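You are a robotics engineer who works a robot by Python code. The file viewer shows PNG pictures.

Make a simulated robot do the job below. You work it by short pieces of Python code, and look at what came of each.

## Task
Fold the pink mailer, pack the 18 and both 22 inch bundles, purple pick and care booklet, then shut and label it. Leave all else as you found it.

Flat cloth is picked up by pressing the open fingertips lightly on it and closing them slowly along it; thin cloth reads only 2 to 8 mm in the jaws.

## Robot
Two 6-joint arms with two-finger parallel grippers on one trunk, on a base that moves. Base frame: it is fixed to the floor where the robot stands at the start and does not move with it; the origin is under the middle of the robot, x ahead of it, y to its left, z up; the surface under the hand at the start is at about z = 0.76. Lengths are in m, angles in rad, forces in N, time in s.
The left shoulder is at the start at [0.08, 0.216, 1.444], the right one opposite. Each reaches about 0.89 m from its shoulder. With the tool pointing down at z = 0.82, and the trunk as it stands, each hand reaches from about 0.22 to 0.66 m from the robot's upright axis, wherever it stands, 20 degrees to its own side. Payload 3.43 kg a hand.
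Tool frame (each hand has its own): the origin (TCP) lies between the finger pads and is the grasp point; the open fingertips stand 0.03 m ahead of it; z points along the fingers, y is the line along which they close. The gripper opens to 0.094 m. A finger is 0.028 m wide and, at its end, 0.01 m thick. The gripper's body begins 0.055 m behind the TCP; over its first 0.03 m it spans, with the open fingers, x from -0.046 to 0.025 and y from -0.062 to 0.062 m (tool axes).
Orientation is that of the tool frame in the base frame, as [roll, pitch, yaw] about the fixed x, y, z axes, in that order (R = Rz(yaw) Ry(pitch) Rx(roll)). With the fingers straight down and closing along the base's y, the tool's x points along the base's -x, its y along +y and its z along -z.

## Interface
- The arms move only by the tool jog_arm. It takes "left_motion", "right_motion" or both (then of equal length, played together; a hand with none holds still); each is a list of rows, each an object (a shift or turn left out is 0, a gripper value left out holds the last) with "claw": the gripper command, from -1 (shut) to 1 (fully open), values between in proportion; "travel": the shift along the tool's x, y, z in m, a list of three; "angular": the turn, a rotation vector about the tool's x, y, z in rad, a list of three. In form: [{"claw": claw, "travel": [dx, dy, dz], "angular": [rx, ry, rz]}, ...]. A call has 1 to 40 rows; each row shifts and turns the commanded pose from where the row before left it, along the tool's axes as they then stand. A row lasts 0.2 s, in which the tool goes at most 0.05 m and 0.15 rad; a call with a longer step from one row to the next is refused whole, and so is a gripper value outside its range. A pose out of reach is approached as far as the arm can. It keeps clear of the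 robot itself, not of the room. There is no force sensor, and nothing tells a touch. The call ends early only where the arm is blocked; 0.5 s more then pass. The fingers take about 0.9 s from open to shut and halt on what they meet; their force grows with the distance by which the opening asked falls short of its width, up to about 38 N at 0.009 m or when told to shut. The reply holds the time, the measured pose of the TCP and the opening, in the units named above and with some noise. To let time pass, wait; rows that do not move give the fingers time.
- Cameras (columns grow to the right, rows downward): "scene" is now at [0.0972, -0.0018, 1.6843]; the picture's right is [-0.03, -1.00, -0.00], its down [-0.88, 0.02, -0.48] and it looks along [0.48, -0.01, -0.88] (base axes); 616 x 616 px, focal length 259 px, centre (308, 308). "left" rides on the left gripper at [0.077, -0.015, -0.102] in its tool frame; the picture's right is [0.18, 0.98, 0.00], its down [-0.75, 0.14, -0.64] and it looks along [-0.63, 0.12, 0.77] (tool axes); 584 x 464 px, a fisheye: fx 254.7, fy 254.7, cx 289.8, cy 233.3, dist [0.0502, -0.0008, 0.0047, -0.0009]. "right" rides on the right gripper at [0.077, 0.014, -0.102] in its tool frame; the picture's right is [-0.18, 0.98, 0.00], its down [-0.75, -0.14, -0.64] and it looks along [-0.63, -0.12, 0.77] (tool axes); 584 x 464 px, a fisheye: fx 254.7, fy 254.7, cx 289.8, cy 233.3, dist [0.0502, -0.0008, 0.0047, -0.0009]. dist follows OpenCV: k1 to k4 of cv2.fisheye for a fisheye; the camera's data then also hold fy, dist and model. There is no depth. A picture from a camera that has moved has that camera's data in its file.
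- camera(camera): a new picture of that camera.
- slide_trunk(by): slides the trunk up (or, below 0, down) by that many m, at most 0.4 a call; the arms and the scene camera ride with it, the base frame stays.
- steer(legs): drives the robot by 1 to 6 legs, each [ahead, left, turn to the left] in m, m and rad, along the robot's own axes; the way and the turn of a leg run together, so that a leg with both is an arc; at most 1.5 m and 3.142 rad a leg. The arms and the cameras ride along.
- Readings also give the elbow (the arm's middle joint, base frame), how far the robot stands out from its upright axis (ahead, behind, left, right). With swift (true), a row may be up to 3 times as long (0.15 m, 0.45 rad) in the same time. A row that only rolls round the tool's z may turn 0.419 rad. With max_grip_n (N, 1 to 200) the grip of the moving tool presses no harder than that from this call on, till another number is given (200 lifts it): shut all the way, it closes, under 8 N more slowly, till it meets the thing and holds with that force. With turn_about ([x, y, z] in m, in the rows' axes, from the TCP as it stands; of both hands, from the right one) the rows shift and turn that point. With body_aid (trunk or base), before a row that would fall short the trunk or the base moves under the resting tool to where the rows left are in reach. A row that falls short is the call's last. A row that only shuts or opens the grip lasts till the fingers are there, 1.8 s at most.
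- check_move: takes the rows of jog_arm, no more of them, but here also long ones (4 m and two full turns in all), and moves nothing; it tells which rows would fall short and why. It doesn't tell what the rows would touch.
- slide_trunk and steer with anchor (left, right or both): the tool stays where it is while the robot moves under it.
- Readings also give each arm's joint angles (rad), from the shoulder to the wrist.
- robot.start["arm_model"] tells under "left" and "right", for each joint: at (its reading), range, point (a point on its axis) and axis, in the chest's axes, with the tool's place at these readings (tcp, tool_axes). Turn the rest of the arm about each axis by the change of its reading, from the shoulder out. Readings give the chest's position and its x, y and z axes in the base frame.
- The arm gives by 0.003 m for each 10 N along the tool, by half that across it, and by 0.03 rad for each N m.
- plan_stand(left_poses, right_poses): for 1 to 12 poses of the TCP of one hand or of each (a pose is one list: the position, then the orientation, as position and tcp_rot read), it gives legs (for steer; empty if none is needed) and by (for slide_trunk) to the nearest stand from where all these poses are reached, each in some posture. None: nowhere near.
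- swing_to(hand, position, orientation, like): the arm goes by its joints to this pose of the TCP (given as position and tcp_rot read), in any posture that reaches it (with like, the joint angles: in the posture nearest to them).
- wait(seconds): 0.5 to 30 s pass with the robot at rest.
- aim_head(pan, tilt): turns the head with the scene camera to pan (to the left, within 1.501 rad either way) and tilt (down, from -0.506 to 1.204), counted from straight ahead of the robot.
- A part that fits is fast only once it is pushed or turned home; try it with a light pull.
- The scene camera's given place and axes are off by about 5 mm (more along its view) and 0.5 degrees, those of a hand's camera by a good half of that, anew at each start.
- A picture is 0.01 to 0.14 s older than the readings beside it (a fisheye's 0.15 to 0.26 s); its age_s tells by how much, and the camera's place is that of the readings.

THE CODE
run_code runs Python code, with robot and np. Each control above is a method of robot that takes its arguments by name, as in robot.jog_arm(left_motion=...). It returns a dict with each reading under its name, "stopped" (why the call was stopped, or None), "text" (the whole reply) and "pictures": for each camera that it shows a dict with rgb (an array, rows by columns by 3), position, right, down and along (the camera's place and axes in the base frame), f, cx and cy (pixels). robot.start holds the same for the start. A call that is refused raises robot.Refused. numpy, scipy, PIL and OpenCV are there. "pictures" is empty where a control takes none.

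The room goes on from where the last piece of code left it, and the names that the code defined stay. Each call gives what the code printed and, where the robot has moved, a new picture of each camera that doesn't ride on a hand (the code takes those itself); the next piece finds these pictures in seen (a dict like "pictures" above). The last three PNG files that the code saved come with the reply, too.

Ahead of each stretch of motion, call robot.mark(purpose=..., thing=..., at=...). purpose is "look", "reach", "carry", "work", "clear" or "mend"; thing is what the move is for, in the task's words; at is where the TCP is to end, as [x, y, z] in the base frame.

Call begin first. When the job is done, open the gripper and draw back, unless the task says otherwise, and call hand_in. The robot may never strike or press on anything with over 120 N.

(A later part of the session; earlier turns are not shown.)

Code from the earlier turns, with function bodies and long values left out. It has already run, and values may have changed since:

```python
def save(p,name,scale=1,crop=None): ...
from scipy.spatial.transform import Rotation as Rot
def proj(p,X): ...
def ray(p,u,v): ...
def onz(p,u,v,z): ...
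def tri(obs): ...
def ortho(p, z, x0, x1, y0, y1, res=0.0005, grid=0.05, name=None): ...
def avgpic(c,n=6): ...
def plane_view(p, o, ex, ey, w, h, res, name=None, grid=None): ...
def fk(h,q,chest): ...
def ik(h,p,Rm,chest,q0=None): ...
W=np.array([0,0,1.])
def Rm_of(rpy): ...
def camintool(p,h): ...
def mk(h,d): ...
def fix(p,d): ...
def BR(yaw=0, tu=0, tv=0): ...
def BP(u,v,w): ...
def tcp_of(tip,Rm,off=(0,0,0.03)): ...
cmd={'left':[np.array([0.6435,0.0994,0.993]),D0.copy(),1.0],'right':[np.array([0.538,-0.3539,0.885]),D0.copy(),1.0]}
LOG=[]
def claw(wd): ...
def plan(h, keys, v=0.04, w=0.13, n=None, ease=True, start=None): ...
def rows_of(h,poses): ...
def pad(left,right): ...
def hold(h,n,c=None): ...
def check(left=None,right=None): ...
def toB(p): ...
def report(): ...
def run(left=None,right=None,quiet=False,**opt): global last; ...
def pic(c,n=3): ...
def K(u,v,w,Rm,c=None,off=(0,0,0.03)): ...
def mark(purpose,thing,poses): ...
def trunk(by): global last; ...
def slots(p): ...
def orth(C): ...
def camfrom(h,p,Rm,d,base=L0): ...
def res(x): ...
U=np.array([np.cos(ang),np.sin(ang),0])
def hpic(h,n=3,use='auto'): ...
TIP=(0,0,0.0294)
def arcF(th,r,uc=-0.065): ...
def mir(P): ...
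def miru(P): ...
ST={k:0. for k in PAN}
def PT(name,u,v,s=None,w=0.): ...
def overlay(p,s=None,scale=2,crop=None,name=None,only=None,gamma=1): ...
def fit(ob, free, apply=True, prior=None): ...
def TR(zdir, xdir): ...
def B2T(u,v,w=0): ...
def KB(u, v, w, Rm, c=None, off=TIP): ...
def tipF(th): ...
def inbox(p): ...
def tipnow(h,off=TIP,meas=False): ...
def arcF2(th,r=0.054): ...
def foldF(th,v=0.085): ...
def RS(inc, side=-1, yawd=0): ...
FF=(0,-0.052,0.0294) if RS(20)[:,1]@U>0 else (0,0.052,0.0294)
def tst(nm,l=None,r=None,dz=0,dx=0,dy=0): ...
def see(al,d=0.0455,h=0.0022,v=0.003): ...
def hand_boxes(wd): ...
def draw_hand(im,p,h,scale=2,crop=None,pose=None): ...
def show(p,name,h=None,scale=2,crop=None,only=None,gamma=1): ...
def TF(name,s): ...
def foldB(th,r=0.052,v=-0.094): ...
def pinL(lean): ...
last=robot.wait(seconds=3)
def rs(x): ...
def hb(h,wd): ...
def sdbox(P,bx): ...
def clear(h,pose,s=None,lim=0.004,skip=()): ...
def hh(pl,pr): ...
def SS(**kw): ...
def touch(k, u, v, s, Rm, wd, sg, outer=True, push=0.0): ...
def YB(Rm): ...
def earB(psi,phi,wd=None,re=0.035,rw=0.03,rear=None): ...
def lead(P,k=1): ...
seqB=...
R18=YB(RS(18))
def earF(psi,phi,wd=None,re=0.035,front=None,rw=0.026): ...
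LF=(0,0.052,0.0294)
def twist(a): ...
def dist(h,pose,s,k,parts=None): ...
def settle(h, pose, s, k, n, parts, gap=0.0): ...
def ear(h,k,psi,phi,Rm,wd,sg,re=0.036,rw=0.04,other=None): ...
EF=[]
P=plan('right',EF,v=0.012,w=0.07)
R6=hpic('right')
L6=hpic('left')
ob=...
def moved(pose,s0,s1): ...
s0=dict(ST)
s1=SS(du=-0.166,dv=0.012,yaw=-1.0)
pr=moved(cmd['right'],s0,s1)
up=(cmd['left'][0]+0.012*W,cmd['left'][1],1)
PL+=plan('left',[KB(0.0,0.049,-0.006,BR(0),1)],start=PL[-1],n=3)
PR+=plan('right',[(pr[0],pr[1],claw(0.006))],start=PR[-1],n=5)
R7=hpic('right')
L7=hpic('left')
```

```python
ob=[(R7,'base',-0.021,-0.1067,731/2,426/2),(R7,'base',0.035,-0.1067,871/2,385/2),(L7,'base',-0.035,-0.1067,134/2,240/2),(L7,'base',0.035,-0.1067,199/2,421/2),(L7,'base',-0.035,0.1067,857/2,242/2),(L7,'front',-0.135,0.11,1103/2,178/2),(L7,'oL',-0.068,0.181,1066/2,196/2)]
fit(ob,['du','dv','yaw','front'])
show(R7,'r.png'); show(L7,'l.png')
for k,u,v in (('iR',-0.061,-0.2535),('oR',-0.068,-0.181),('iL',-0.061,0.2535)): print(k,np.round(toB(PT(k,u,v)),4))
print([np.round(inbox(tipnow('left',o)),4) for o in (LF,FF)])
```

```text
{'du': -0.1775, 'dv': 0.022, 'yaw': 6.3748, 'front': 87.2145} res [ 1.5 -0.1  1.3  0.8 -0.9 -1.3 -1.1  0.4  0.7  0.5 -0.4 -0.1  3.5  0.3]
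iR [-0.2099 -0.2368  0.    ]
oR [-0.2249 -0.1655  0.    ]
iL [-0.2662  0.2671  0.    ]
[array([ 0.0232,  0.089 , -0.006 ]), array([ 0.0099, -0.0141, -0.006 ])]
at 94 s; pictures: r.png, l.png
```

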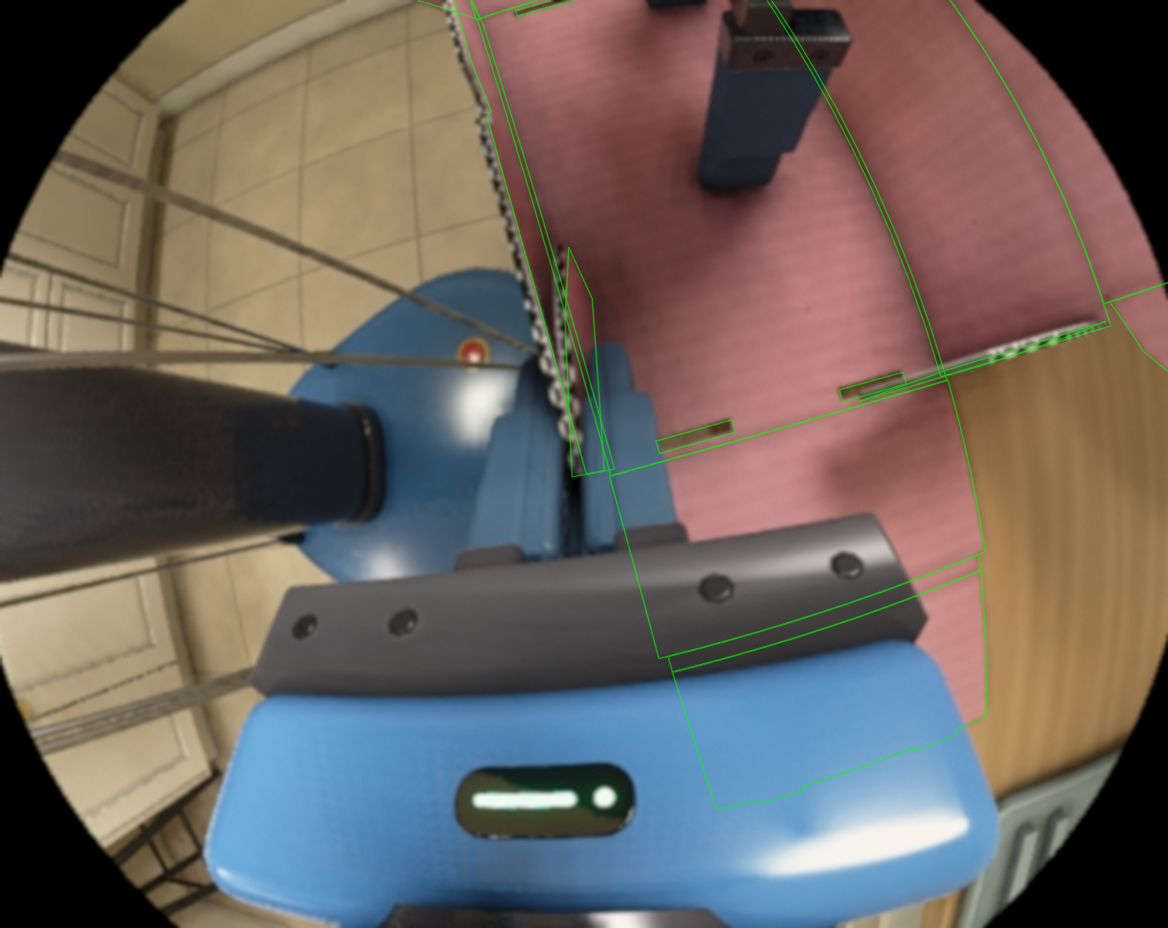

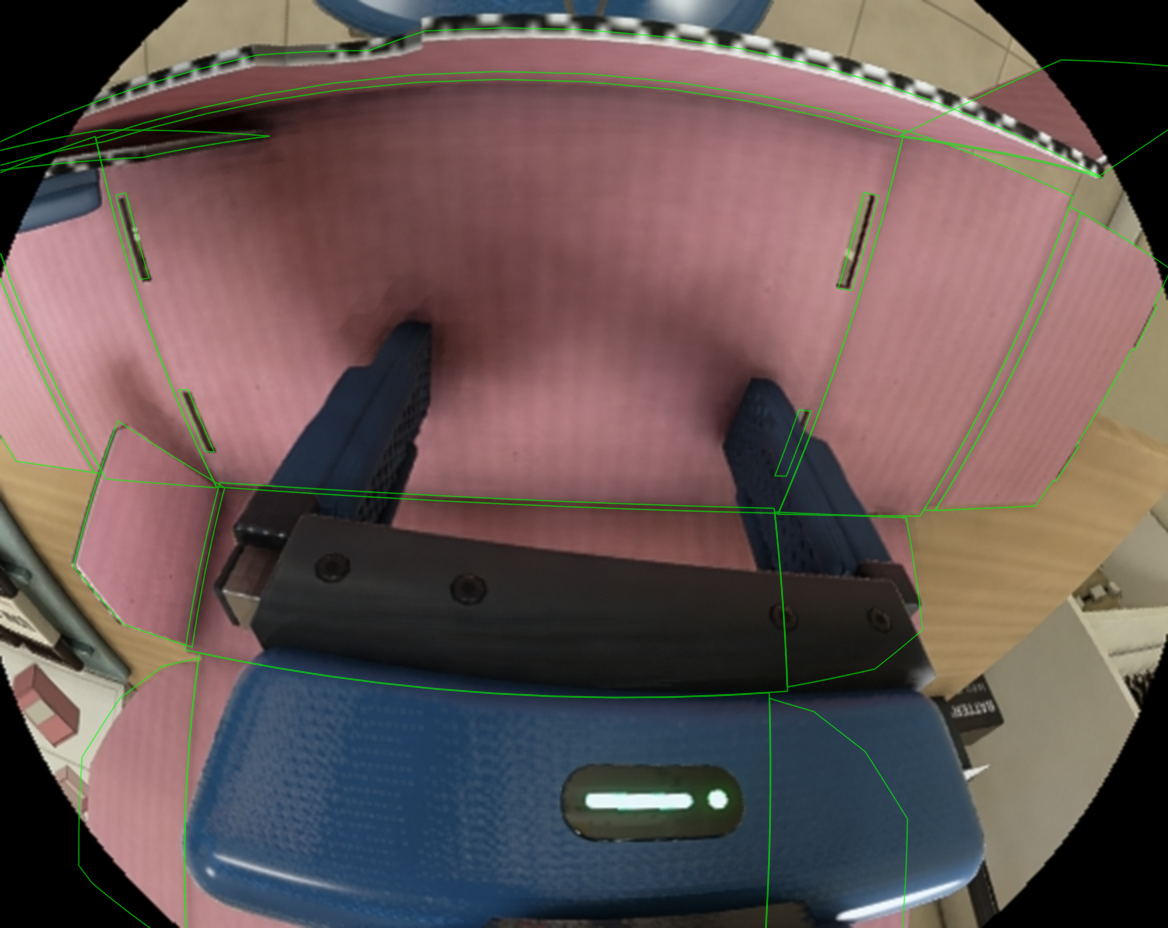

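```python
print(np.round(R18,3)); print(np.round(RS(18),3)); print(np.round(RS(18,side=1),3))
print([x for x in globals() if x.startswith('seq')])
try: print(seqB)
except Exception as e: print(e)
for dv in (0,-0.05):
  s0=dict(ST); ST['dv']+=dv
  print('--- dv',dv)
  tst('eFL start',l=KB(-0.127,0.111,0.035,RS(82,1),0))
  tst('eFL 0',l=KB(-0.093,0.146,0.04,RS(76,1),0))
  tst('eFL 90',l=KB(-0.065,0.12,0.036,RS(50,1),0))
  tst('eFL 170',l=KB(-0.07,0.075,0.03,RS(50,1),0))
  tst('eBL 0',l=KB(0.11,0.145,0.03,RS(18,1),0))
  tst('eBL 170',l=KB(0.07,0.075,0.03,RS(18,1),0))
  tst('hold eBL',l=KB(0.02,0.11,0.0,BR(0),0))
  tst('lift L',l=KB(-0.03,0.225,-0.03,BR(0,0,55),0))
  tst('roll L',l=KB(0,0.12,0.08,BR(0,0,55),0))
  ST.update(s0)
```

```text
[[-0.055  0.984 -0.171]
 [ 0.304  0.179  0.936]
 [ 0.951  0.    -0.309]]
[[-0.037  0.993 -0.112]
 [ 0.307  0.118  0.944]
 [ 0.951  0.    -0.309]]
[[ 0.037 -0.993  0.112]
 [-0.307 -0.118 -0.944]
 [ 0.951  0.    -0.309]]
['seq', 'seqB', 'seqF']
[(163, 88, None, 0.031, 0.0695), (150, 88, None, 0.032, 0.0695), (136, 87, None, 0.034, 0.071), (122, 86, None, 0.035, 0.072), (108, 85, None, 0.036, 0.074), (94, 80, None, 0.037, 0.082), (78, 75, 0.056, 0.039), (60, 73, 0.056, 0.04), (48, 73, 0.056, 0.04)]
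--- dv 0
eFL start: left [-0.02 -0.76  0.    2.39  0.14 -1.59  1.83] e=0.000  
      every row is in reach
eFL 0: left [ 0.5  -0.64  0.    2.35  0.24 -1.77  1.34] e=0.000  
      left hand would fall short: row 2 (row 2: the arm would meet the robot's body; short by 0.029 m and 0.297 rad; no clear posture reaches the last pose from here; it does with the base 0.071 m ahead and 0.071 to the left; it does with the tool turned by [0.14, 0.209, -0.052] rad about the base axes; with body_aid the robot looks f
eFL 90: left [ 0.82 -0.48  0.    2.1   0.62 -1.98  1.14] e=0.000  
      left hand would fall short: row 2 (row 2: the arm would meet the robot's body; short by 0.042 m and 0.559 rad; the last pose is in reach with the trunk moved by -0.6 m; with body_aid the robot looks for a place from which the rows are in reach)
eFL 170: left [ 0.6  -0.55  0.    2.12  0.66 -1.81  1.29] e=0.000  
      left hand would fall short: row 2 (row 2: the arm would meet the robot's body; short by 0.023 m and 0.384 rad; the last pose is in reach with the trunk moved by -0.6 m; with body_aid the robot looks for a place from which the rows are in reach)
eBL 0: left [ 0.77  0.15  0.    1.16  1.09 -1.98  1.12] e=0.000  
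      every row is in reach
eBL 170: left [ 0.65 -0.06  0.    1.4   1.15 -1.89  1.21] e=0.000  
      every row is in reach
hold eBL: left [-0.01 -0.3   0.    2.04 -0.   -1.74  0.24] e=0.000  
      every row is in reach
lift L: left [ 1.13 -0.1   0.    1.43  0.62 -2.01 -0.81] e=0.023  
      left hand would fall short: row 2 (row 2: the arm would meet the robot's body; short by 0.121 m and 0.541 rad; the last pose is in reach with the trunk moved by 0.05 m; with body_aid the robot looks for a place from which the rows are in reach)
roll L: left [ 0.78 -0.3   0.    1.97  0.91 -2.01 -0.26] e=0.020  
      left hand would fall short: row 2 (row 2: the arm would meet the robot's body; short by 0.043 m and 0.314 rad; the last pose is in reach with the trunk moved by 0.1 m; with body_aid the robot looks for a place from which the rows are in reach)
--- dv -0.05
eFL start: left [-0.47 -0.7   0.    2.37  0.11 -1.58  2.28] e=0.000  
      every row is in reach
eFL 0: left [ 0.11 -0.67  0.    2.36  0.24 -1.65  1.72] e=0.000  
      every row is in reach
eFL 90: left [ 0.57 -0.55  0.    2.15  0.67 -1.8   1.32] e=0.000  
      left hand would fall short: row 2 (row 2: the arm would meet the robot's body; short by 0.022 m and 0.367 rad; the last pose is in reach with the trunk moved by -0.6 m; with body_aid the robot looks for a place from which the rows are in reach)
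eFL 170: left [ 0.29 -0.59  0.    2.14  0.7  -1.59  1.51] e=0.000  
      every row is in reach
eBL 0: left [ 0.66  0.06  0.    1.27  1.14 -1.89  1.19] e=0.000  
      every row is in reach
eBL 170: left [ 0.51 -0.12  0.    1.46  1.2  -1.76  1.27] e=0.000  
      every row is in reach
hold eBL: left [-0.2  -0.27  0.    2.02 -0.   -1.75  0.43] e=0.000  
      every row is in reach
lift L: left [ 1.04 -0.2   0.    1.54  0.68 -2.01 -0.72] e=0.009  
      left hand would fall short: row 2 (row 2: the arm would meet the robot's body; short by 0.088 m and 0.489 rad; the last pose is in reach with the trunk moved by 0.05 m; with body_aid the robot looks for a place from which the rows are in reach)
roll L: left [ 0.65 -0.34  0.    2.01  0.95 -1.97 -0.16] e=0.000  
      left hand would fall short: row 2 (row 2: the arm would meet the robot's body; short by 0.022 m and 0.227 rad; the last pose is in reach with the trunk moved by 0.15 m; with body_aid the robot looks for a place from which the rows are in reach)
at 94 s; pictures: scene
```

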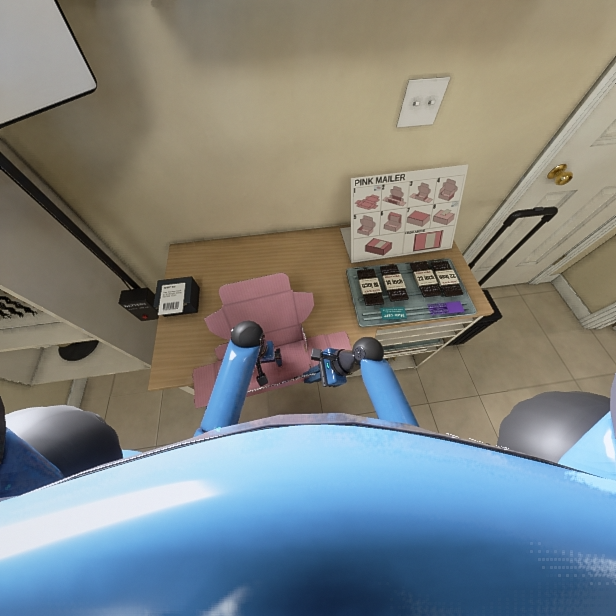

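```python
def rz(a): return Rot.from_euler('z',a,degrees=True).as_matrix()
BASE=np.array([0.,0,0])
def ok(h,k,base=None,dz=0):
    # would pose k be reached with the base at (x,y,heading deg) and the trunk moved by dz
    b=BASE if base is None else np.array(base,float); D=rz(BASE[2])@rz(b[2]).T
    p=D@(k[0]-[b[0],b[1],dz])+[BASE[0],BASE[1],0]; Rm=D@k[1]
    a=[(cmd[h][0],cmd[h][1],1),(p,Rm,1)]
    t=check(a if h=='left' else None,a if h=='right' else None)
    return '.' if 'every row' in t else ('B' if 'body' in t.split(';')[0] else 'x')
def poses():
    L=[KB(-0.127,0.111,0.035,RS(82,1),0),KB(-0.093,0.146,0.04,RS(76,1),0),KB(-0.065,0.12,0.036,RS(50,1),0),KB(-0.07,0.075,0.03,RS(50,1),0),KB(0.11,0.145,0.03,RS(18,1),0),KB(0.07,0.075,0.03,RS(18,1),0),KB(0.02,0.11,0.0,BR(0),0),KB(-0.04,0.225,-0.03,BR(0,0,52),0),KB(0,0.14,0.08,BR(0,0,55),0),KB(0,0.10,0.05,BR(0,0,15),0),KB(0,0.109,0.075,BR(0,0,0),0)]
    R=[KB(0,-0.047,0.0,BR(0),0),KB(0,-0.047,0.08,BR(0),0),KB(-0.04,-0.225,-0.03,BR(0,0,-52),0),KB(0,-0.14,0.08,BR(0,0,-55),0),KB(0,-0.10,0.05,BR(0,0,-15),0),KB(0,-0.109,0.075,BR(0,0,0),0)]
    return L,R
s0=dict(ST)
for box in ((-0.1775,0.022,6.4),(-0.172,0.0,1),(-0.172,-0.04,1)):
    ST.update(du=box[0],dv=box[1],yaw=box[2]); L,R=poses()
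    for base,dz in (((-0.06,0,0),0),((-0.10,0,0),0),((-0.05,0.04,6.8),0),((-0.08,0.04,6.8),0),((-0.08,0.0,10),0),((-0.05,0.04,6.8),0.05)):
        print(box,base,dz,''.join(ok('left',k,base,dz) for k in L),''.join(ok('right',k,base,dz) for k in R))
ST.update(s0)
```

```text
(-0.1775, 0.022, 6.4) (-0.06, 0, 0) 0 ..BB....x.. ......
(-0.1775, 0.022, 6.4) (-0.1, 0, 0) 0 ........... ......
(-0.1775, 0.022, 6.4) (-0.05, 0.04, 6.8) 0 ........... ......
(-0.1775, 0.022, 6.4) (-0.08, 0.04, 6.8) 0 ........... ......
(-0.1775, 0.022, 6.4) (-0.08, 0.0, 10) 0 ........... ......
(-0.1775, 0.022, 6.4) (-0.05, 0.04, 6.8) 0.05 ........... ......
(-0.172, 0.0, 1) (-0.06, 0, 0) 0 ........x.. ......
(-0.172, 0.0, 1) (-0.1, 0, 0) 0 ........... ......
(-0.172, 0.0, 1) (-0.05, 0.04, 6.8) 0 ........... ......
(-0.172, 0.0, 1) (-0.08, 0.04, 6.8) 0 ........... ......
(-0.172, 0.0, 1) (-0.08, 0.0, 10) 0 ........... ......
(-0.172, 0.0, 1) (-0.05, 0.04, 6.8) 0.05 ........... ......
(-0.172, -0.04, 1) (-0.06, 0, 0) 0 ........... ......
(-0.172, -0.04, 1) (-0.1, 0, 0) 0 ........... ......
(-0.172, -0.04, 1) (-0.05, 0.04, 6.8) 0 ........... ...x.x
(-0.172, -0.04, 1) (-0.08, 0.04, 6.8) 0 ........... .....x
(-0.172, -0.04, 1) (-0.08, 0.0, 10) 0 ........... ......
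(-0.172, -0.04, 1) (-0.05, 0.04, 6.8) 0.05 ........... ......
at 94 s; pictures: scene
```

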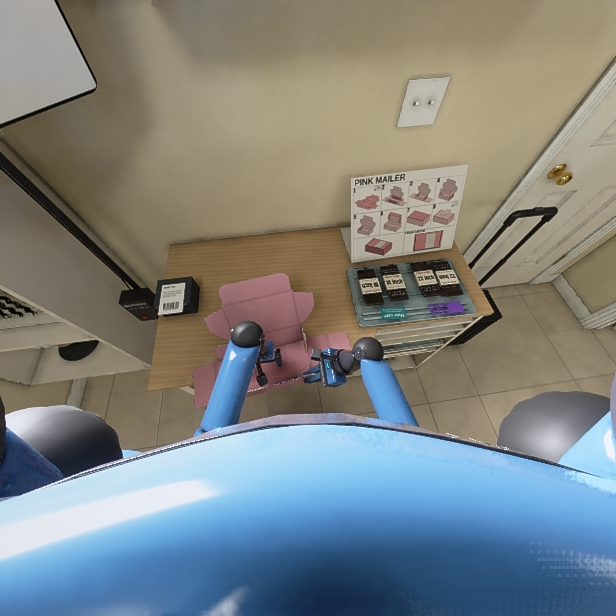

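```python
seq=[(150,87,50,None,0.03,-0.0725),(130,86,50,None,0.031,-0.076),(110,85,52,None,0.032,-0.081),(92,84,55,None,0.033,-0.086),(76,83,60,0.05,0.036,None)]
EF=[]
for psi,phi,inc,wd,rw,ot in seq:
    p,s=ear('right','eFR',psi,phi,YB(RS(inc,yawd=-3)),wd,1,re=0.036,rw=rw,other=ot); EF.append(p)
    print(psi,np.round(inbox(p[0]+p[1]@np.array(TIP)),4),'wd',round((p[2]+1)*.047,4),clear('right',p,s),hh(cmd['left'],p))
EF.append(KB(-0.06,-0.148,0.07,RS(68,yawd=-12),claw(0.06)))
EF.append(KB(-0.035,-0.135,0.105,RS(78,yawd=-32),claw(0.08)))
P=plan('right',EF,v=0.022,w=0.12)
for p in P: print(np.round(inbox(p[0]+p[1]@np.array(TIP)),3),clear('right',p,SS(front=83,eFR=90)),hh(cmd['left'],p))
print(np.round(RS(89,yawd=-32),2),np.round(RS(89,yawd=0),2),np.round(BR(0),2))
```

```text
150 [-0.0609 -0.0838  0.0295] wd 0.0231 {'front:tip-': 2.7, 'front:fin-': 1.0, 'eFR:tip+': 0.4, 'eFR:tip-': 1.2, 'eFR:fin-': -0.6} (0.06, ('fin-', 'tip+'))
130 [-0.0585 -0.0956  0.0316] wd 0.0349 {'front:fin-': 3.9, 'eFR:tip+': 0.4, 'eFR:tip-': 3.7, 'eFR:fin-': 2.6} (0.066, ('fin-', 'tip+'))
110 [-0.0598 -0.1081  0.0334] wd 0.0424 {'eFR:tip+': 0.4} (0.077, ('fin-', 'tip+'))
92 [-0.063  -0.1207  0.0349] wd 0.046 {'eFR:tip+': 0.4} (0.089, ('fin-', 'tip+'))
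76 [-0.0704 -0.1325  0.0379] wd 0.05 {'eFR:tip+': 0.4} (0.101, ('fin-', 'tip+'))
[-0.066 -0.084  0.03 ] {'front:tip-': -2.1, 'front:fin-': -3.0, 'eFR:tip+': -0.0, 'eFR:fin+': -7.5, 'eFR:tip-': 0.8, 'eFR:fin-': -3.0} (0.069, ('fin-', 'tip+'))
[-0.064 -0.083  0.03 ] {'front:tip-': -0.8, 'front:fin-': -3.0, 'eFR:tip+': 2.1, 'eFR:fin+': -7.3, 'eFR:tip-': 1.4, 'eFR:fin-': -3.7} (0.064, ('fin-', 'tip+'))
[-0.059 -0.097  0.032] {'front:tip-': 2.6, 'front:fin-': 1.2, 'eFR:tip+': -5.0, 'eFR:fin+': -6.3, 'eFR:tip-': 2.2, 'eFR:fin-': 0.5} (0.068, ('fin-', 'tip+'))
[-0.063 -0.119  0.035] {'eFR:tip+': -1.4} (0.087, ('fin-', 'tip+'))
[-0.07  -0.134  0.04 ] {} (0.102, ('fin-', 'tip+'))
[-0.065 -0.144  0.057] {} (0.099, ('wrist', 'cam'))
[-0.059 -0.149  0.073] {} (0.093, ('wrist', 'cam'))
[-0.052 -0.149  0.085] {} (0.084, ('wrist', 'cam'))
[-0.045 -0.146  0.096] {} (0.073, ('wrist', 'cam'))
[-0.038 -0.139  0.103] {} (0.063, ('wrist', 'cam'))
[-0.035 -0.135  0.105] {} (0.059, ('wrist', 'cam'))
[[-0.63  0.78 -0.01]
 [ 0.78  0.63  0.01]
 [ 0.02  0.   -1.  ]] [[-0.12  0.99 -0.  ]
 [ 0.99  0.12  0.02]
 [ 0.02 -0.   -1.  ]] [[-0.99 -0.12  0.  ]
 [-0.12  0.99  0.  ]
 [ 0.    0.   -1.  ]]
at 94 s; pictures: none, as the robot has not moved
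```

```python
PR=lead(P)
PL=hold('left',5); PL+=plan('left',[KB(0.012,0.045,0.05,BR(-7.4),1),KB(0.0,0.07,0.092,BR(-20),0.3)],start=PL[-1],n=6)
print([hh(a,b)[0] for a,b in zip(PL,PR)],[clear('left',p,SS(front=83,eFR=90),skip=('base',)) for p in PL]); print(check(PL,PR))
mark('clear','pink mailer: front right ear',PR)
run(left=PL,right=PR)
def sync(hs=('left','right')):
    for h in hs: cmd[h]=[np.array(last[h+'_position']),Rm_of(last[h+'_tcp_rot']),cmd[h][2]]
def steer(legs,anchor=None):
    global last
    b0=np.array(last['robot x, y, heading'])
    r=robot.steer(legs=legs,**({'anchor':anchor} if anchor else {})); last=r; LOG.append(r['text'])
    b1=np.array(r['robot x, y, heading']); BASE[:]=[b1[0],b1[1],np.degrees(b1[2])]
    print('base',b0,'->',b1,r['stopped'])
    for h in cmd:
        old=cmd[h]; sync((h,)); print(h,'moved',np.round(cmd[h][0]-old[0],4),np.round(np.degrees(Rot.from_matrix(cmd[h][1]@old[1].T).as_rotvec()),1))
    return r
robot.mark(purpose='reach',thing='pink mailer: front left ear',at=[float(x) for x in cmd['left'][0]+[-0.11,0.02,0]])
r=steer([[-0.11,0.02,0]],anchor='right')
print(r['text'][:1500])
R8=hpic('right'); L8=hpic('left'); S8=pic('scene')
ST.update(front=83,eFR=92)
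show(R8,'r.png'); show(L8,'l.png'); show(S8,'s.png',scale=5,crop=(190,220,390,400))
```

```text
[0.067, 0.058, 0.066, 0.086, 0.101, 0.099, 0.093, 0.081, 0.078, 0.076, 0.074] [{}, {}, {}, {}, {}, {}, {}, {}, {}, {}, {}]
left hand would fall short: row 10 (row 10: joint 5 at its end (1 is at the shoulder); short by 0.008 m and 0.035 rad; the last pose is in reach with the trunk moved by 0.05 m; with body_aid the robot looks for a place from which the rows are in reach)
right hand would fall short: row 8, 9, 10 (row 8: joint 5 at its end (1 is at the shoulder); short by 0.006 m and 0.035 rad; the last pose is in reach with the trunk moved by 0.05 m; with body_aid the robot looks for a place from which the rows are in reach)
left tip(box) [-0.1726  0.0699  0.057 ] meas-cmd [ 0.0126 -0.0216 -0.0344] rot err [ 0.  -0.  11.9] w 0.0878 q [-0.25 -0.24  0.    2.18  0.   -1.94  0.34]
right tip(box) [-0.2158 -0.1313  0.0784] meas-cmd [-0.0186 -0.0196 -0.0271] rot err [  6.    4.2 -15.4] w 0.0733 q [-0.33 -0.16  0.    2.14  0.37 -2.01  1.54]
chest [-0.0008, 0.0002, 1.3334] t 96.5
base [ 0.0009 -0.0016  0.001 ] -> [-0.0101  0.0008  0.004 ] None
left moved [ 0.0037 -0.0189 -0.0359] [ 0.   0.1 12. ]
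right moved [-0.0151 -0.0217 -0.0282] [  6.    4.2 -15.5]
time_s: 97.7
left_position: [0.3201, 0.1518, 0.8466]
left_tcp_rot: [3.141, -0.001, -3.052]
left_width: 0.0878
left_joint angles: [-0.253, -0.237, 0.0, 2.176, 0.0, -1.937, 0.342]
left_elbow: [0.0201, 0.2318, 0.9731]
right_position: [0.3182, -0.0629, 0.8667]
right_tcp_rot: [3.135, -0.337, 2.09]
right_width: 0.0733
right_joint angles: [-0.314, -0.129, 0.0, 2.101, 0.367, -2.011, 1.517]
right_elbow: [0.061, -0.2195, 0.969]
trunk travel left (down, up): [-0.666, 0.174]
robot x, y, heading: [-0.0101, 0.0008, 0.004]
stands out: [0.42, 0.344, 0.305, 0.305]
chest position: [-0.0113, 0.0025, 1.3348]
chest axes: [[1.0, -0.0001, -0.0013], [0.0001, 1.0, 0.0002], [0.0013, -0.0002, 1.0]]
head pan, tilt: [-0.026, 1.072]
cut short: leg 1
at 98 s; pictures: scene, r.png, l.png, s.png
```

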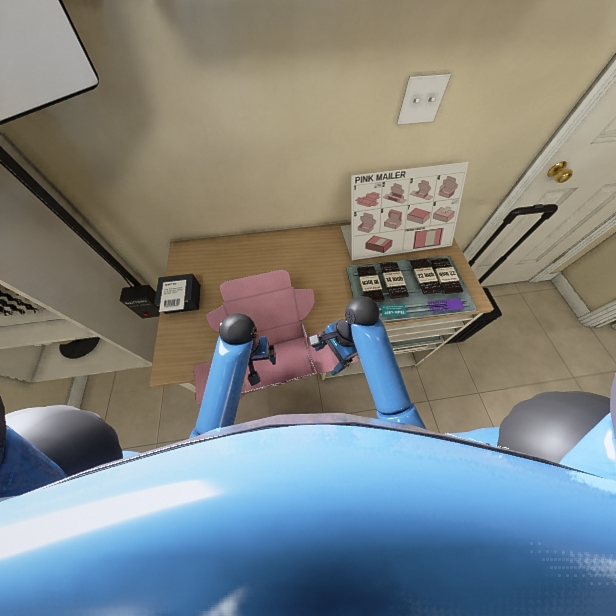

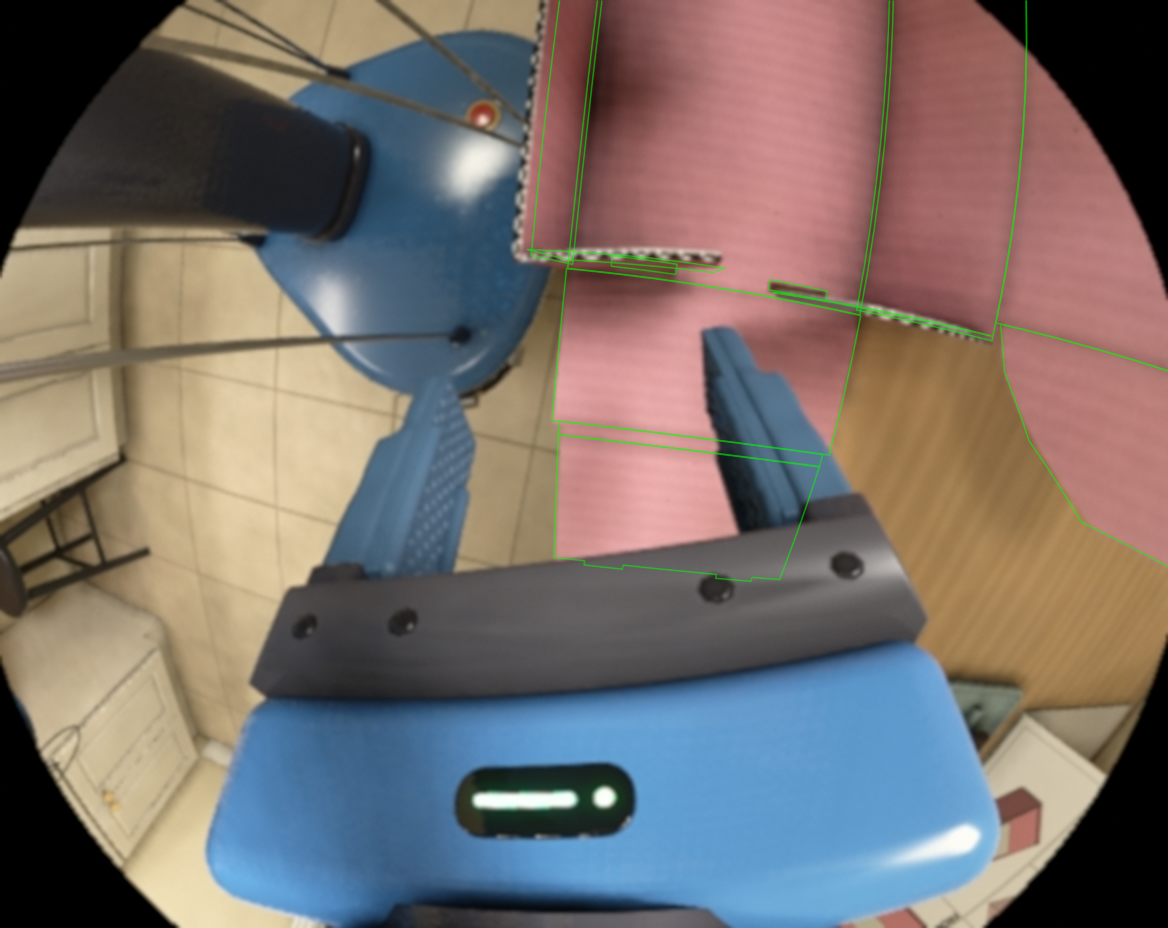

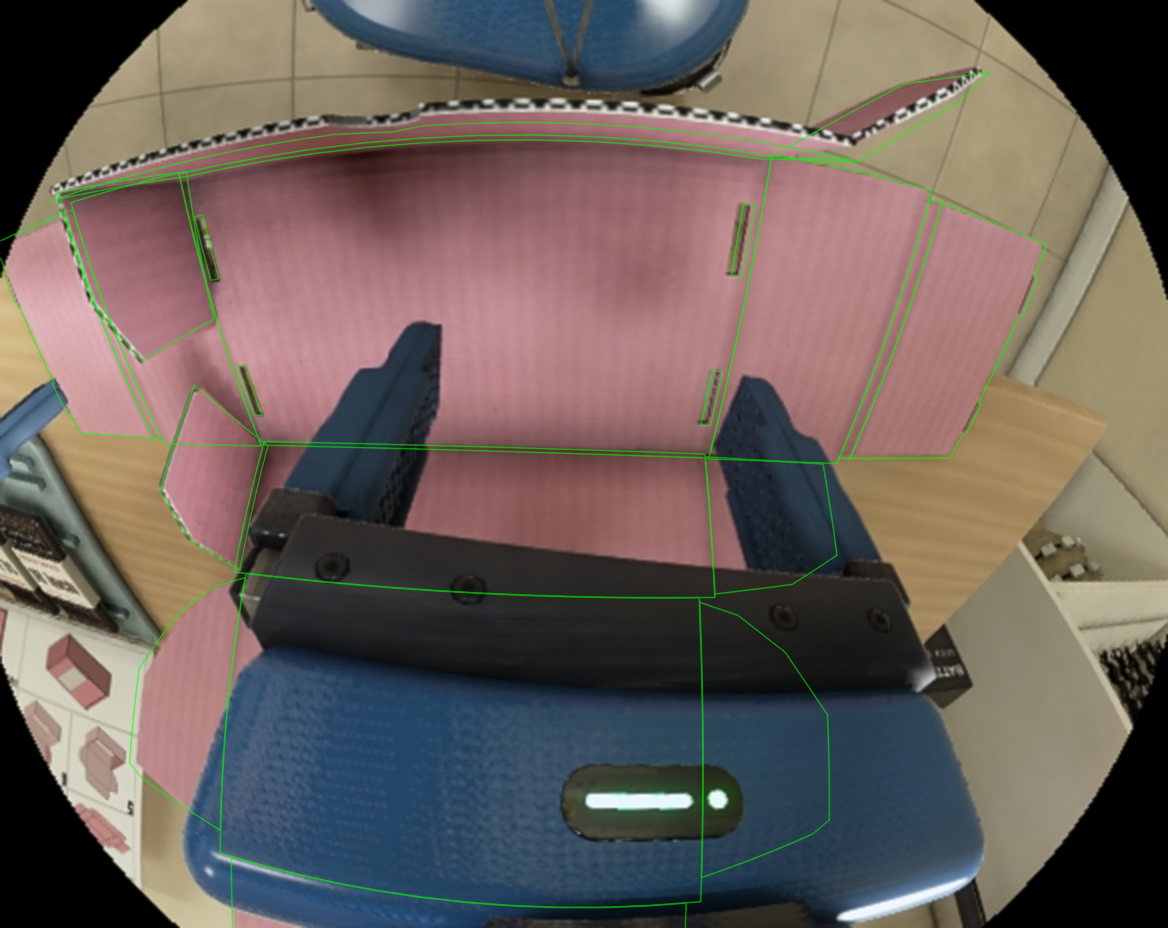

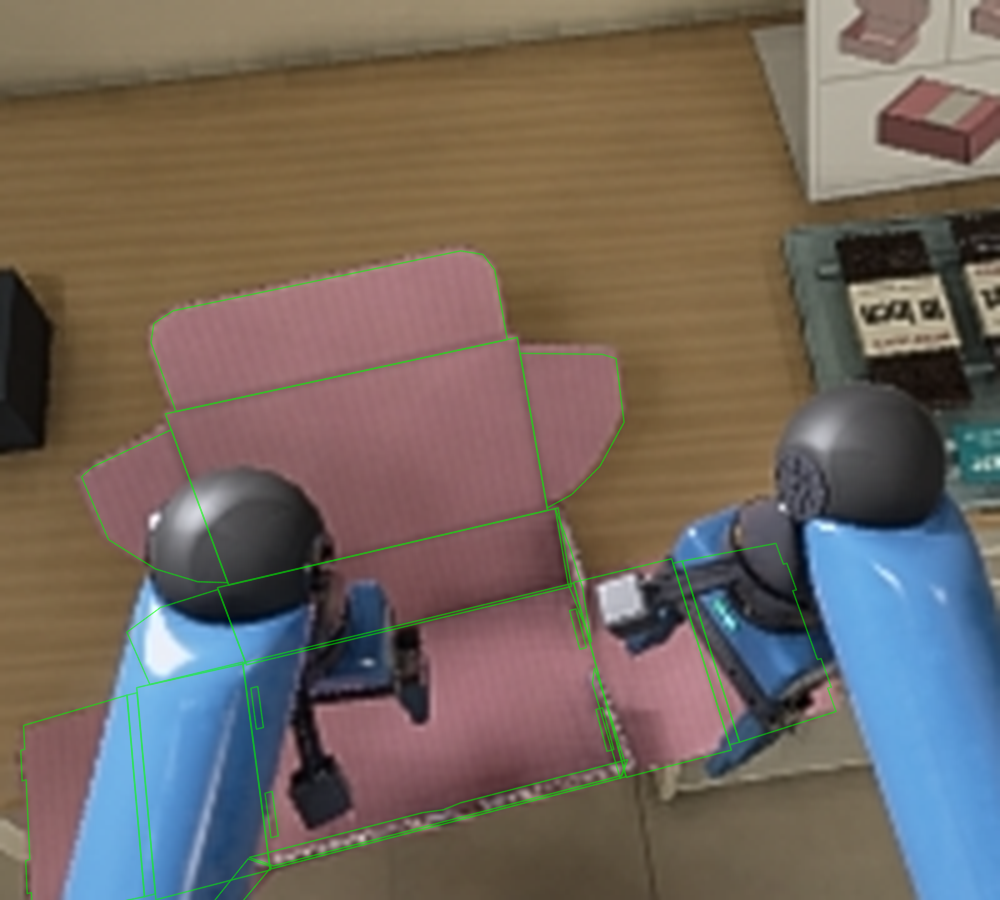

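```python
_run=run
def run(left=None,right=None,quiet=False,force=False,**opt):
    t=check(left,right)
    if 'fall short' in t and not force: raise RuntimeError(t)
    r=_run(left,right,True,**opt)
    if 'short' in r['text']:
        print('SHORT',r['text'][-400:]); sync([h for h,a in (('left',left),('right',right)) if a]); raise RuntimeError('short')
    if not quiet: report()
    return r
ob=[(R8,'base',0.035,-0.1067,798/2,290/2),(R8,'front',-0.135,-0.11,520/2,254/2),(R8,'eFR',-0.117,-0.172,720/2,260/2),(L8,'base',-0.035,0.1067,739/2,240/2),(L8,'base',0.035,0.1067,711/2,398/2),(L8,'base',0.035,-0.1067,251/2,391/2),(L8,'front',-0.135,0.11,853/2,143/2),(L8,'eFR',-0.117,-0.172,141/2,360/2),(L8,'eFL',-0.117,0.172,981/2,71/2)]
fit(ob,['du','dv','yaw','front','eFR','eFL'])
L,R=poses(); L.append(KB(0.02,0.11,0.09,BR(0),0)); L.append(KB(-0.12,0.11,0.095,RS(82,1),0)); R.append(KB(0,-0.047,0.1,BR(0),0))
for base,dz in (((-0.11,0.02,0),0.03),((-0.11,0.02,0),0.05),((-0.11,0.02,0),0.07),((-0.09,0.02,0),0.05)):
    print(base,dz,''.join(ok('left',k,base,dz) for k in L),''.join(ok('right',k,base,dz) for k in R))
```

```text
{'du': -0.1769, 'dv': 0.0211, 'yaw': 6.6487, 'front': 79.6637, 'eFR': 95.2697, 'eFL': -35.8595} res [ 1.   1.1  0.8  2.4 -0.2 -0.6  0.7  0.1 -0.6  0.6 -1.   0.8  1.7  0.5
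 -1.3 -0.9  2.2 -0.8]
(-0.11, 0.02, 0) 0.03 ............. ......x
(-0.11, 0.02, 0) 0.05 ....x........ .......
(-0.11, 0.02, 0) 0.07 ....x........ .......
(-0.09, 0.02, 0) 0.05 ............. .......
at 98 s; pictures: scene
```

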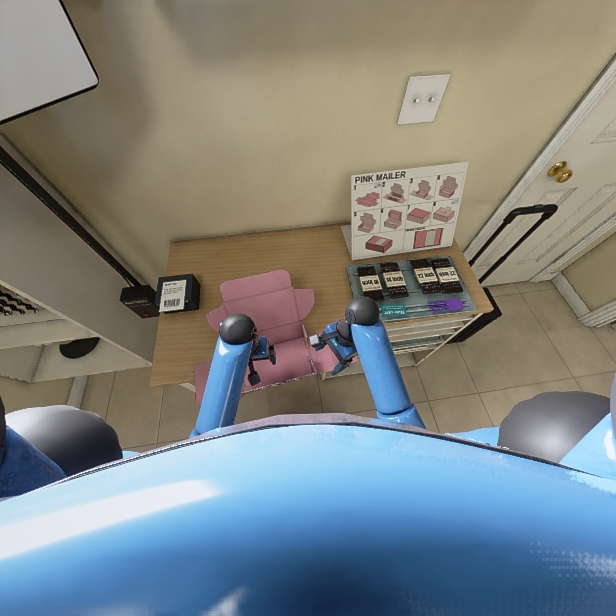

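```python
robot.mark(purpose='reach',thing='pink mailer: front left ear',at=[float(x) for x in cmd['left'][0]+[-0.085,0.02,0.035]])
trunk(0.035)
assert toB(tipnow('left',meas=True))[2]>0.085
r=steer([[-0.085,0.02,0]]); report(); print(r['text'][-200:])
R8=hpic('right'); L8=hpic('left'); S8=pic('scene')
show(R8,'r.png'); show(L8,'l.png'); show(S8,'s.png',scale=5,crop=(190,190,390,370))
```

```text
trunk dz 0.03370000000000006 None
left tip(box) [-0.1843  0.0731  0.0909] meas-cmd [-0.0005  0.0008  0.0017] rot err [ 0.  -0.1 -0. ] w 0.0878 q [-0.25 -0.24  0.    2.17  0.   -1.94  0.34]
right tip(box) [-0.2144 -0.1312  0.1122] meas-cmd [0.0002 0.0003 0.0012] rot err [-0.1 -0.1  0.1] w 0.0733 q [-0.31 -0.13  0.    2.1   0.36 -2.01  1.52]
chest [-0.0124, 0.0025, 1.3685] t 98.8
base [-0.0103  0.0008  0.004 ] -> [-0.0971  0.0236  0.004 ] None
left moved [-0.0859  0.0222  0.0023] [ 0.  -0.1 -0. ]
right moved [-0.0859  0.02    0.0013] [-0.1 -0.1  0.1]
left tip(box) [-0.2664  0.1045  0.0915] meas-cmd [0. 0. 0.] rot err [0. 0. 0.] w 0.0878 q [-0.25 -0.24  0.    2.18  0.   -1.94  0.34]
right tip(box) [-0.2976 -0.1015  0.1123] meas-cmd [0. 0. 0.] rot err [0. 0. 0.] w 0.0733 q [-0.31 -0.13  0.    2.1   0.36 -2.01  1.52]
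chest [-0.0978, 0.0224, 1.3681] t 100.4

stands out: [0.418, 0.385, 0.329, 0.329]
chest position: [-0.0978, 0.0224, 1.3681]
chest axes: [[1.0, -0.0001, 0.0003], [0.0001, 1.0, -0.0001], [-0.0003, 0.0001, 1.0]]
head pan, tilt: [-0.026, 1.072]
at 100 s; pictures: scene, r.png, l.png, s.png
```

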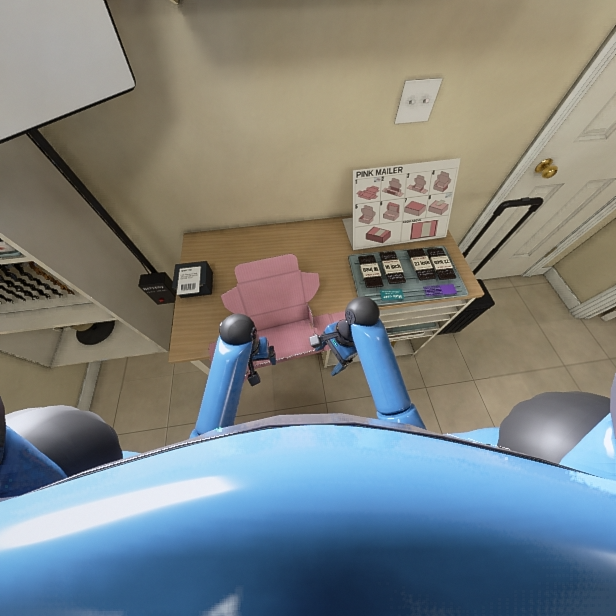

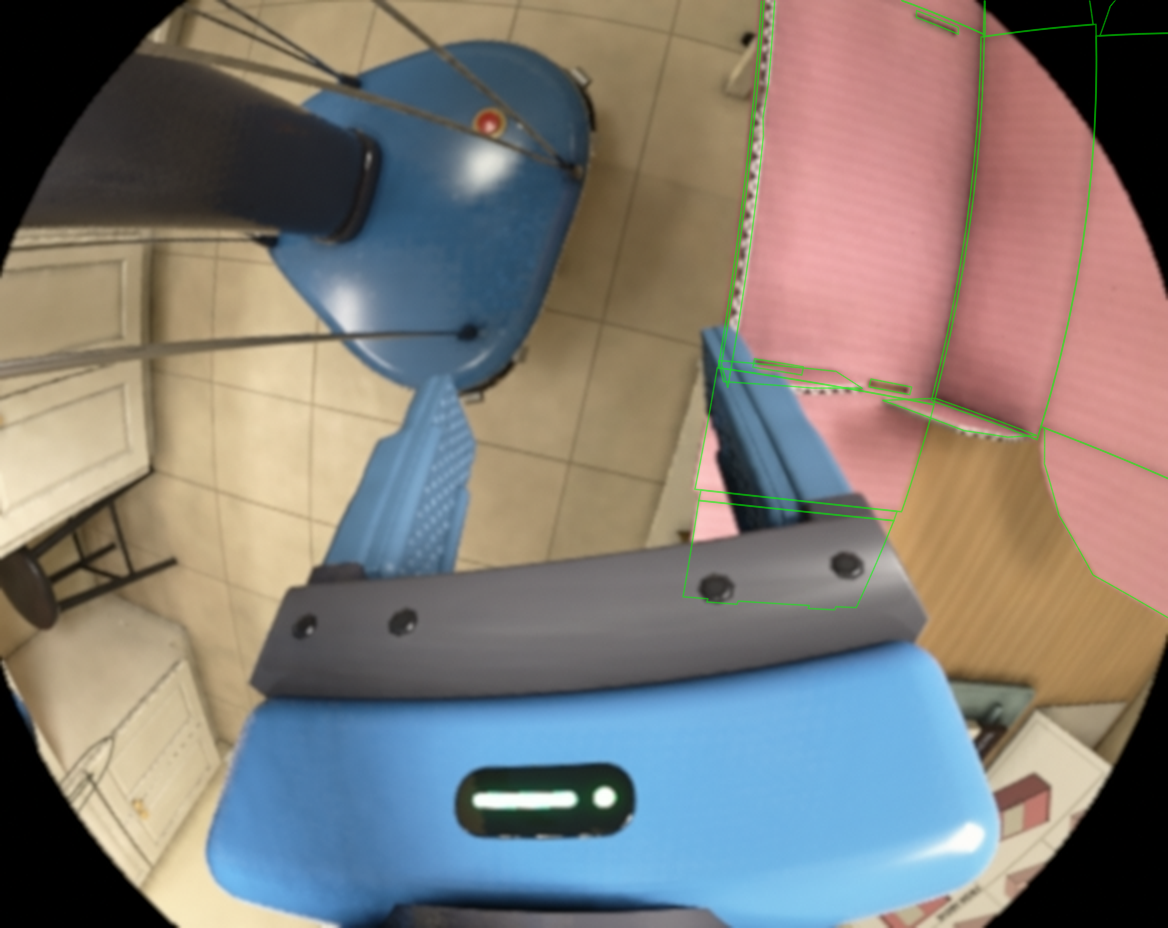

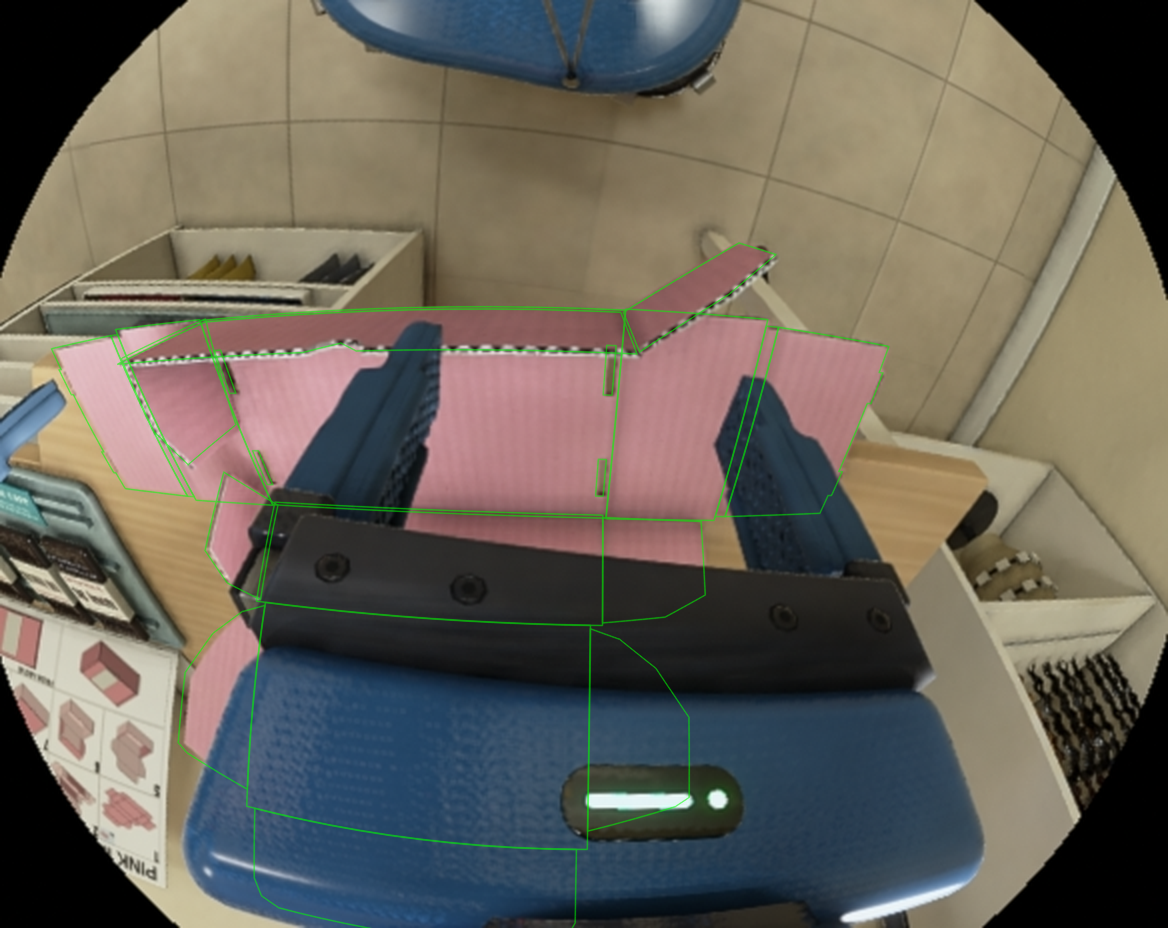

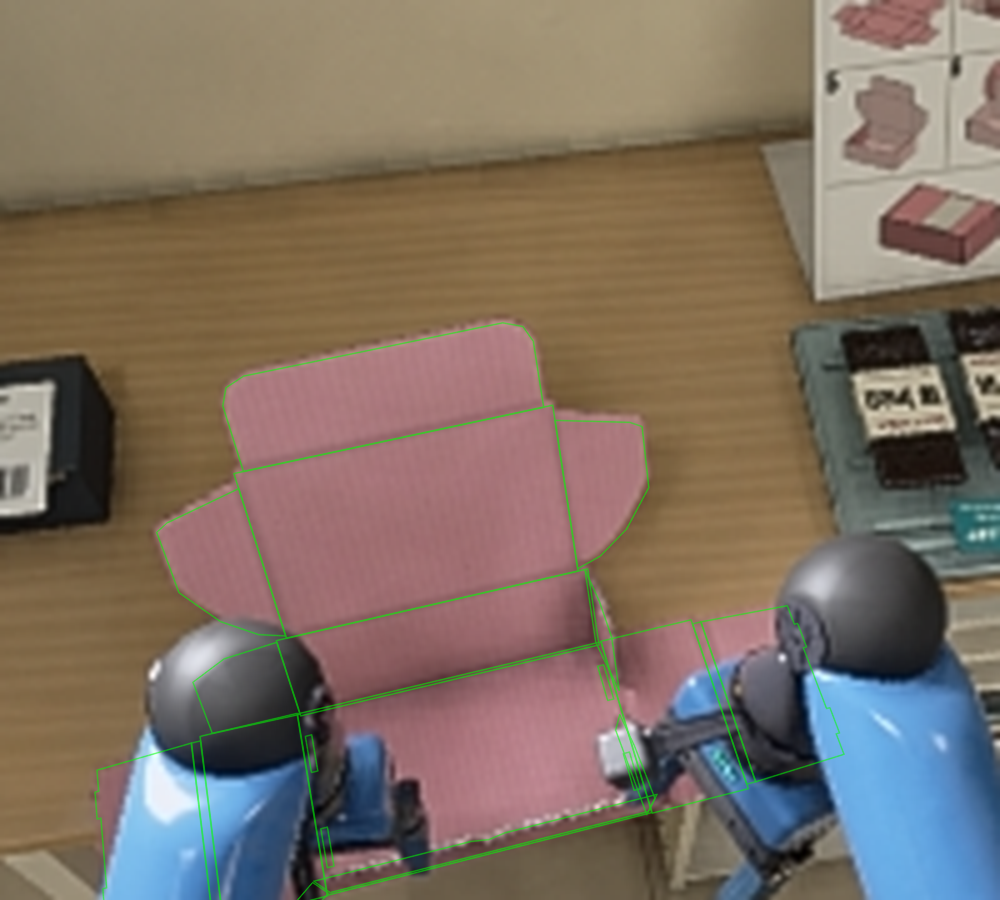

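```python
def earseq(h,k,seq,re=0.036,yawd=0,verbose=True):
    out=[]; side=1 if k[2]=='L' else -1
    sg=(1 if k[1]=='F' else -1)*(-side)
    oh='right' if h=='left' else 'left'
    for psi,phi,inc,wd,rw,ot in seq:
        p,s=ear(h,k,psi,phi,YB(RS(inc,side,yawd)),wd,sg,re=re,rw=rw,other=ot); out.append(p)
        if verbose: print(psi,np.round(inbox(p[0]+p[1]@np.array(TIP)),4),'wd',round((p[2]+1)*.047,4),clear(h,p,s,lim=0.003),hh(p,PIN) if h=='left' else hh(PIN,p))
    return out
PIN=KB(0.012,-0.025,-0.007,BR(0),1)
seq=[(-52,80,82,0.012,0.042,None),(-34,83,82,0.014,0.042,None),(-16,88,80,0.018,0.04,None),(3,90,76,0.024,0.038,None),(22,90,71,0.032,0.036,None),(42,89,65,0.04,0.034,None),(60,88,59,0.048,0.033,None),(76,86,54,0.052,0.032,None),
(91,84,50,None,0.031,-0.083),(105,83,50,None,0.03,-0.078),(120,84,50,None,0.03,-0.075),(134,86,50,None,0.03,-0.073),(146,87,50,None,0.03,-0.072),(156,88,50,None,0.03,-0.071),(164,89,50,None,0.03,-0.0705),(169,89,50,None,0.03,-0.0705)]
EF=earseq('left','eFL',seq)
PR=plan('right',[KB(-0.05,-0.055,0.097,BR(-25,0,-7),0.9),KB(0.004,-0.03,0.07,BR(-4),1),KB(0.012,-0.025,0.02,BR(0),1),KB(0.012,-0.025,0.004,BR(0),1)],v=0.035,w=0.14)
PR+=plan('right',[PIN],start=PR[-1],n=2)
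pre=(EF[0][0]+0.05*W-0.003*U,EF[0][1],EF[0][2])
PL=plan('left',[pre,EF[0]],v=0.03,w=0.3,n=len(PR))
print(len(PR),check(PL,PR)); print([hh(a,b)[0] for a,b in zip(PL,PR)]); print([clear('left',p) for p in PL]); print([clear('right',p,lim=0.006,skip=('base',)) for p in PR])
print(check(PL+plan('left',EF[1:],start=PL[-1],v=0.014,w=0.07),PR))
print([round(float(np.linalg.norm(Rot.from_matrix(a[1].T@b[1]).as_rotvec())),2) for a,b in zip(PL[:-1],PL[1:])])
```

```text
-52 [-0.1274  0.1148  0.0324] wd 0.012 {'eFL:fin-': 0.4} (0.022, ('cam', 'cam'))
-34 [-0.1197  0.1298  0.0357] wd 0.014 {'eFL:fin-': 0.4} (0.038, ('cam', 'cam'))
-16 [-0.1047  0.1413  0.0375] wd 0.018 {'eFL:tip-': 2.8, 'eFL:fin-': 0.4} (0.054, ('cam', 'cam'))
3 [-0.0925  0.1465  0.0363] wd 0.024 {'eFL:fin-': 0.3} (0.067, ('cam', 'wrist'))
22 [-0.0853  0.1475  0.0343] wd 0.032 {'eFL:tip-': 2.6, 'eFL:fin-': 0.4} (0.077, ('cam', 'wrist'))
42 [-0.077   0.1438  0.0326] wd 0.04 {'eFL:tip-': 0.4, 'eFL:fin-': 1.2} (0.086, ('cam', 'wrist'))
60 [-0.0723  0.1377  0.0322] wd 0.048 {'eFL:tip-': 0.5} (0.095, ('tip-', 'fin+'))
76 [-0.0685  0.1283  0.0325] wd 0.052 {'eFL:tip-': 0.4} (0.085, ('tip-', 'fin+'))
91 [-0.0615  0.1185  0.0329] wd 0.043 {'eFL:tip-': 0.3} (0.076, ('tip-', 'fin+'))
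105 [-0.0588  0.1097  0.0326] wd 0.0385 {'eFL:tip-': 0.4} (0.067, ('tip-', 'fin+'))
120 [-0.0578  0.0997  0.0318] wd 0.0345 {'front:tip+': 2.3, 'front:fin+': 1.3, 'eFL:tip+': 1.4, 'eFL:fin+': 0.2, 'eFL:tip-': 0.4} (0.058, ('tip-', 'fin+'))
134 [-0.0579  0.0916  0.0304] wd 0.0303 {'front:tip+': 2.5, 'front:fin+': 1.7, 'eFL:tip+': 1.7, 'eFL:fin+': 0.3, 'eFL:tip-': 0.5} (0.053, ('tip-', 'fin+'))
146 [-0.0597  0.0848  0.0296] wd 0.0246 {'front:tip+': 2.5, 'front:fin+': 1.9, 'eFL:tip+': 1.8, 'eFL:fin+': 0.3, 'eFL:tip-': 0.5} (0.05, ('tip-', 'fin+'))
156 [-0.0619  0.08    0.029 ] wd 0.0181 {'front:tip+': 2.5, 'front:fin+': 2.0, 'eFL:fin+': 0.4, 'eFL:tip-': 0.5} (0.051, ('tip-', 'fin+'))
164 [-0.0636  0.0774  0.0286] wd 0.0138 {'front:fin+': 2.7, 'eFL:fin+': 1.0, 'eFL:tip-': 0.3} (0.052, ('tip-', 'fin+'))
169 [-0.0654  0.0759  0.0285] wd 0.0102 {'front:tip+': 3.0, 'front:fin+': 2.7, 'eFL:fin+': 1.0, 'eFL:tip-': 0.3} (0.055, ('tip-', 'fin+'))
15 every row is in reach
[0.081, 0.074, 0.07, 0.059, 0.044, 0.031, 0.02, 0.014, 0.012, 0.014, 0.021, 0.031, 0.028, 0.023, 0.022]
[{}, {}, {}, {}, {}, {}, {}, {}, {}, {}, {}, {}, {}, {}, {}]
[{}, {}, {}, {}, {}, {}, {}, {}, {}, {}, {}, {}, {}, {}, {}]
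every row is in reach
[0.14, 0.16, 0.16, 0.16, 0.16, 0.16, 0.16, 0.16, 0.16, 0.16, 0.03, 0.0, 0.0, 0.0]
at 100 s; pictures: scene
```

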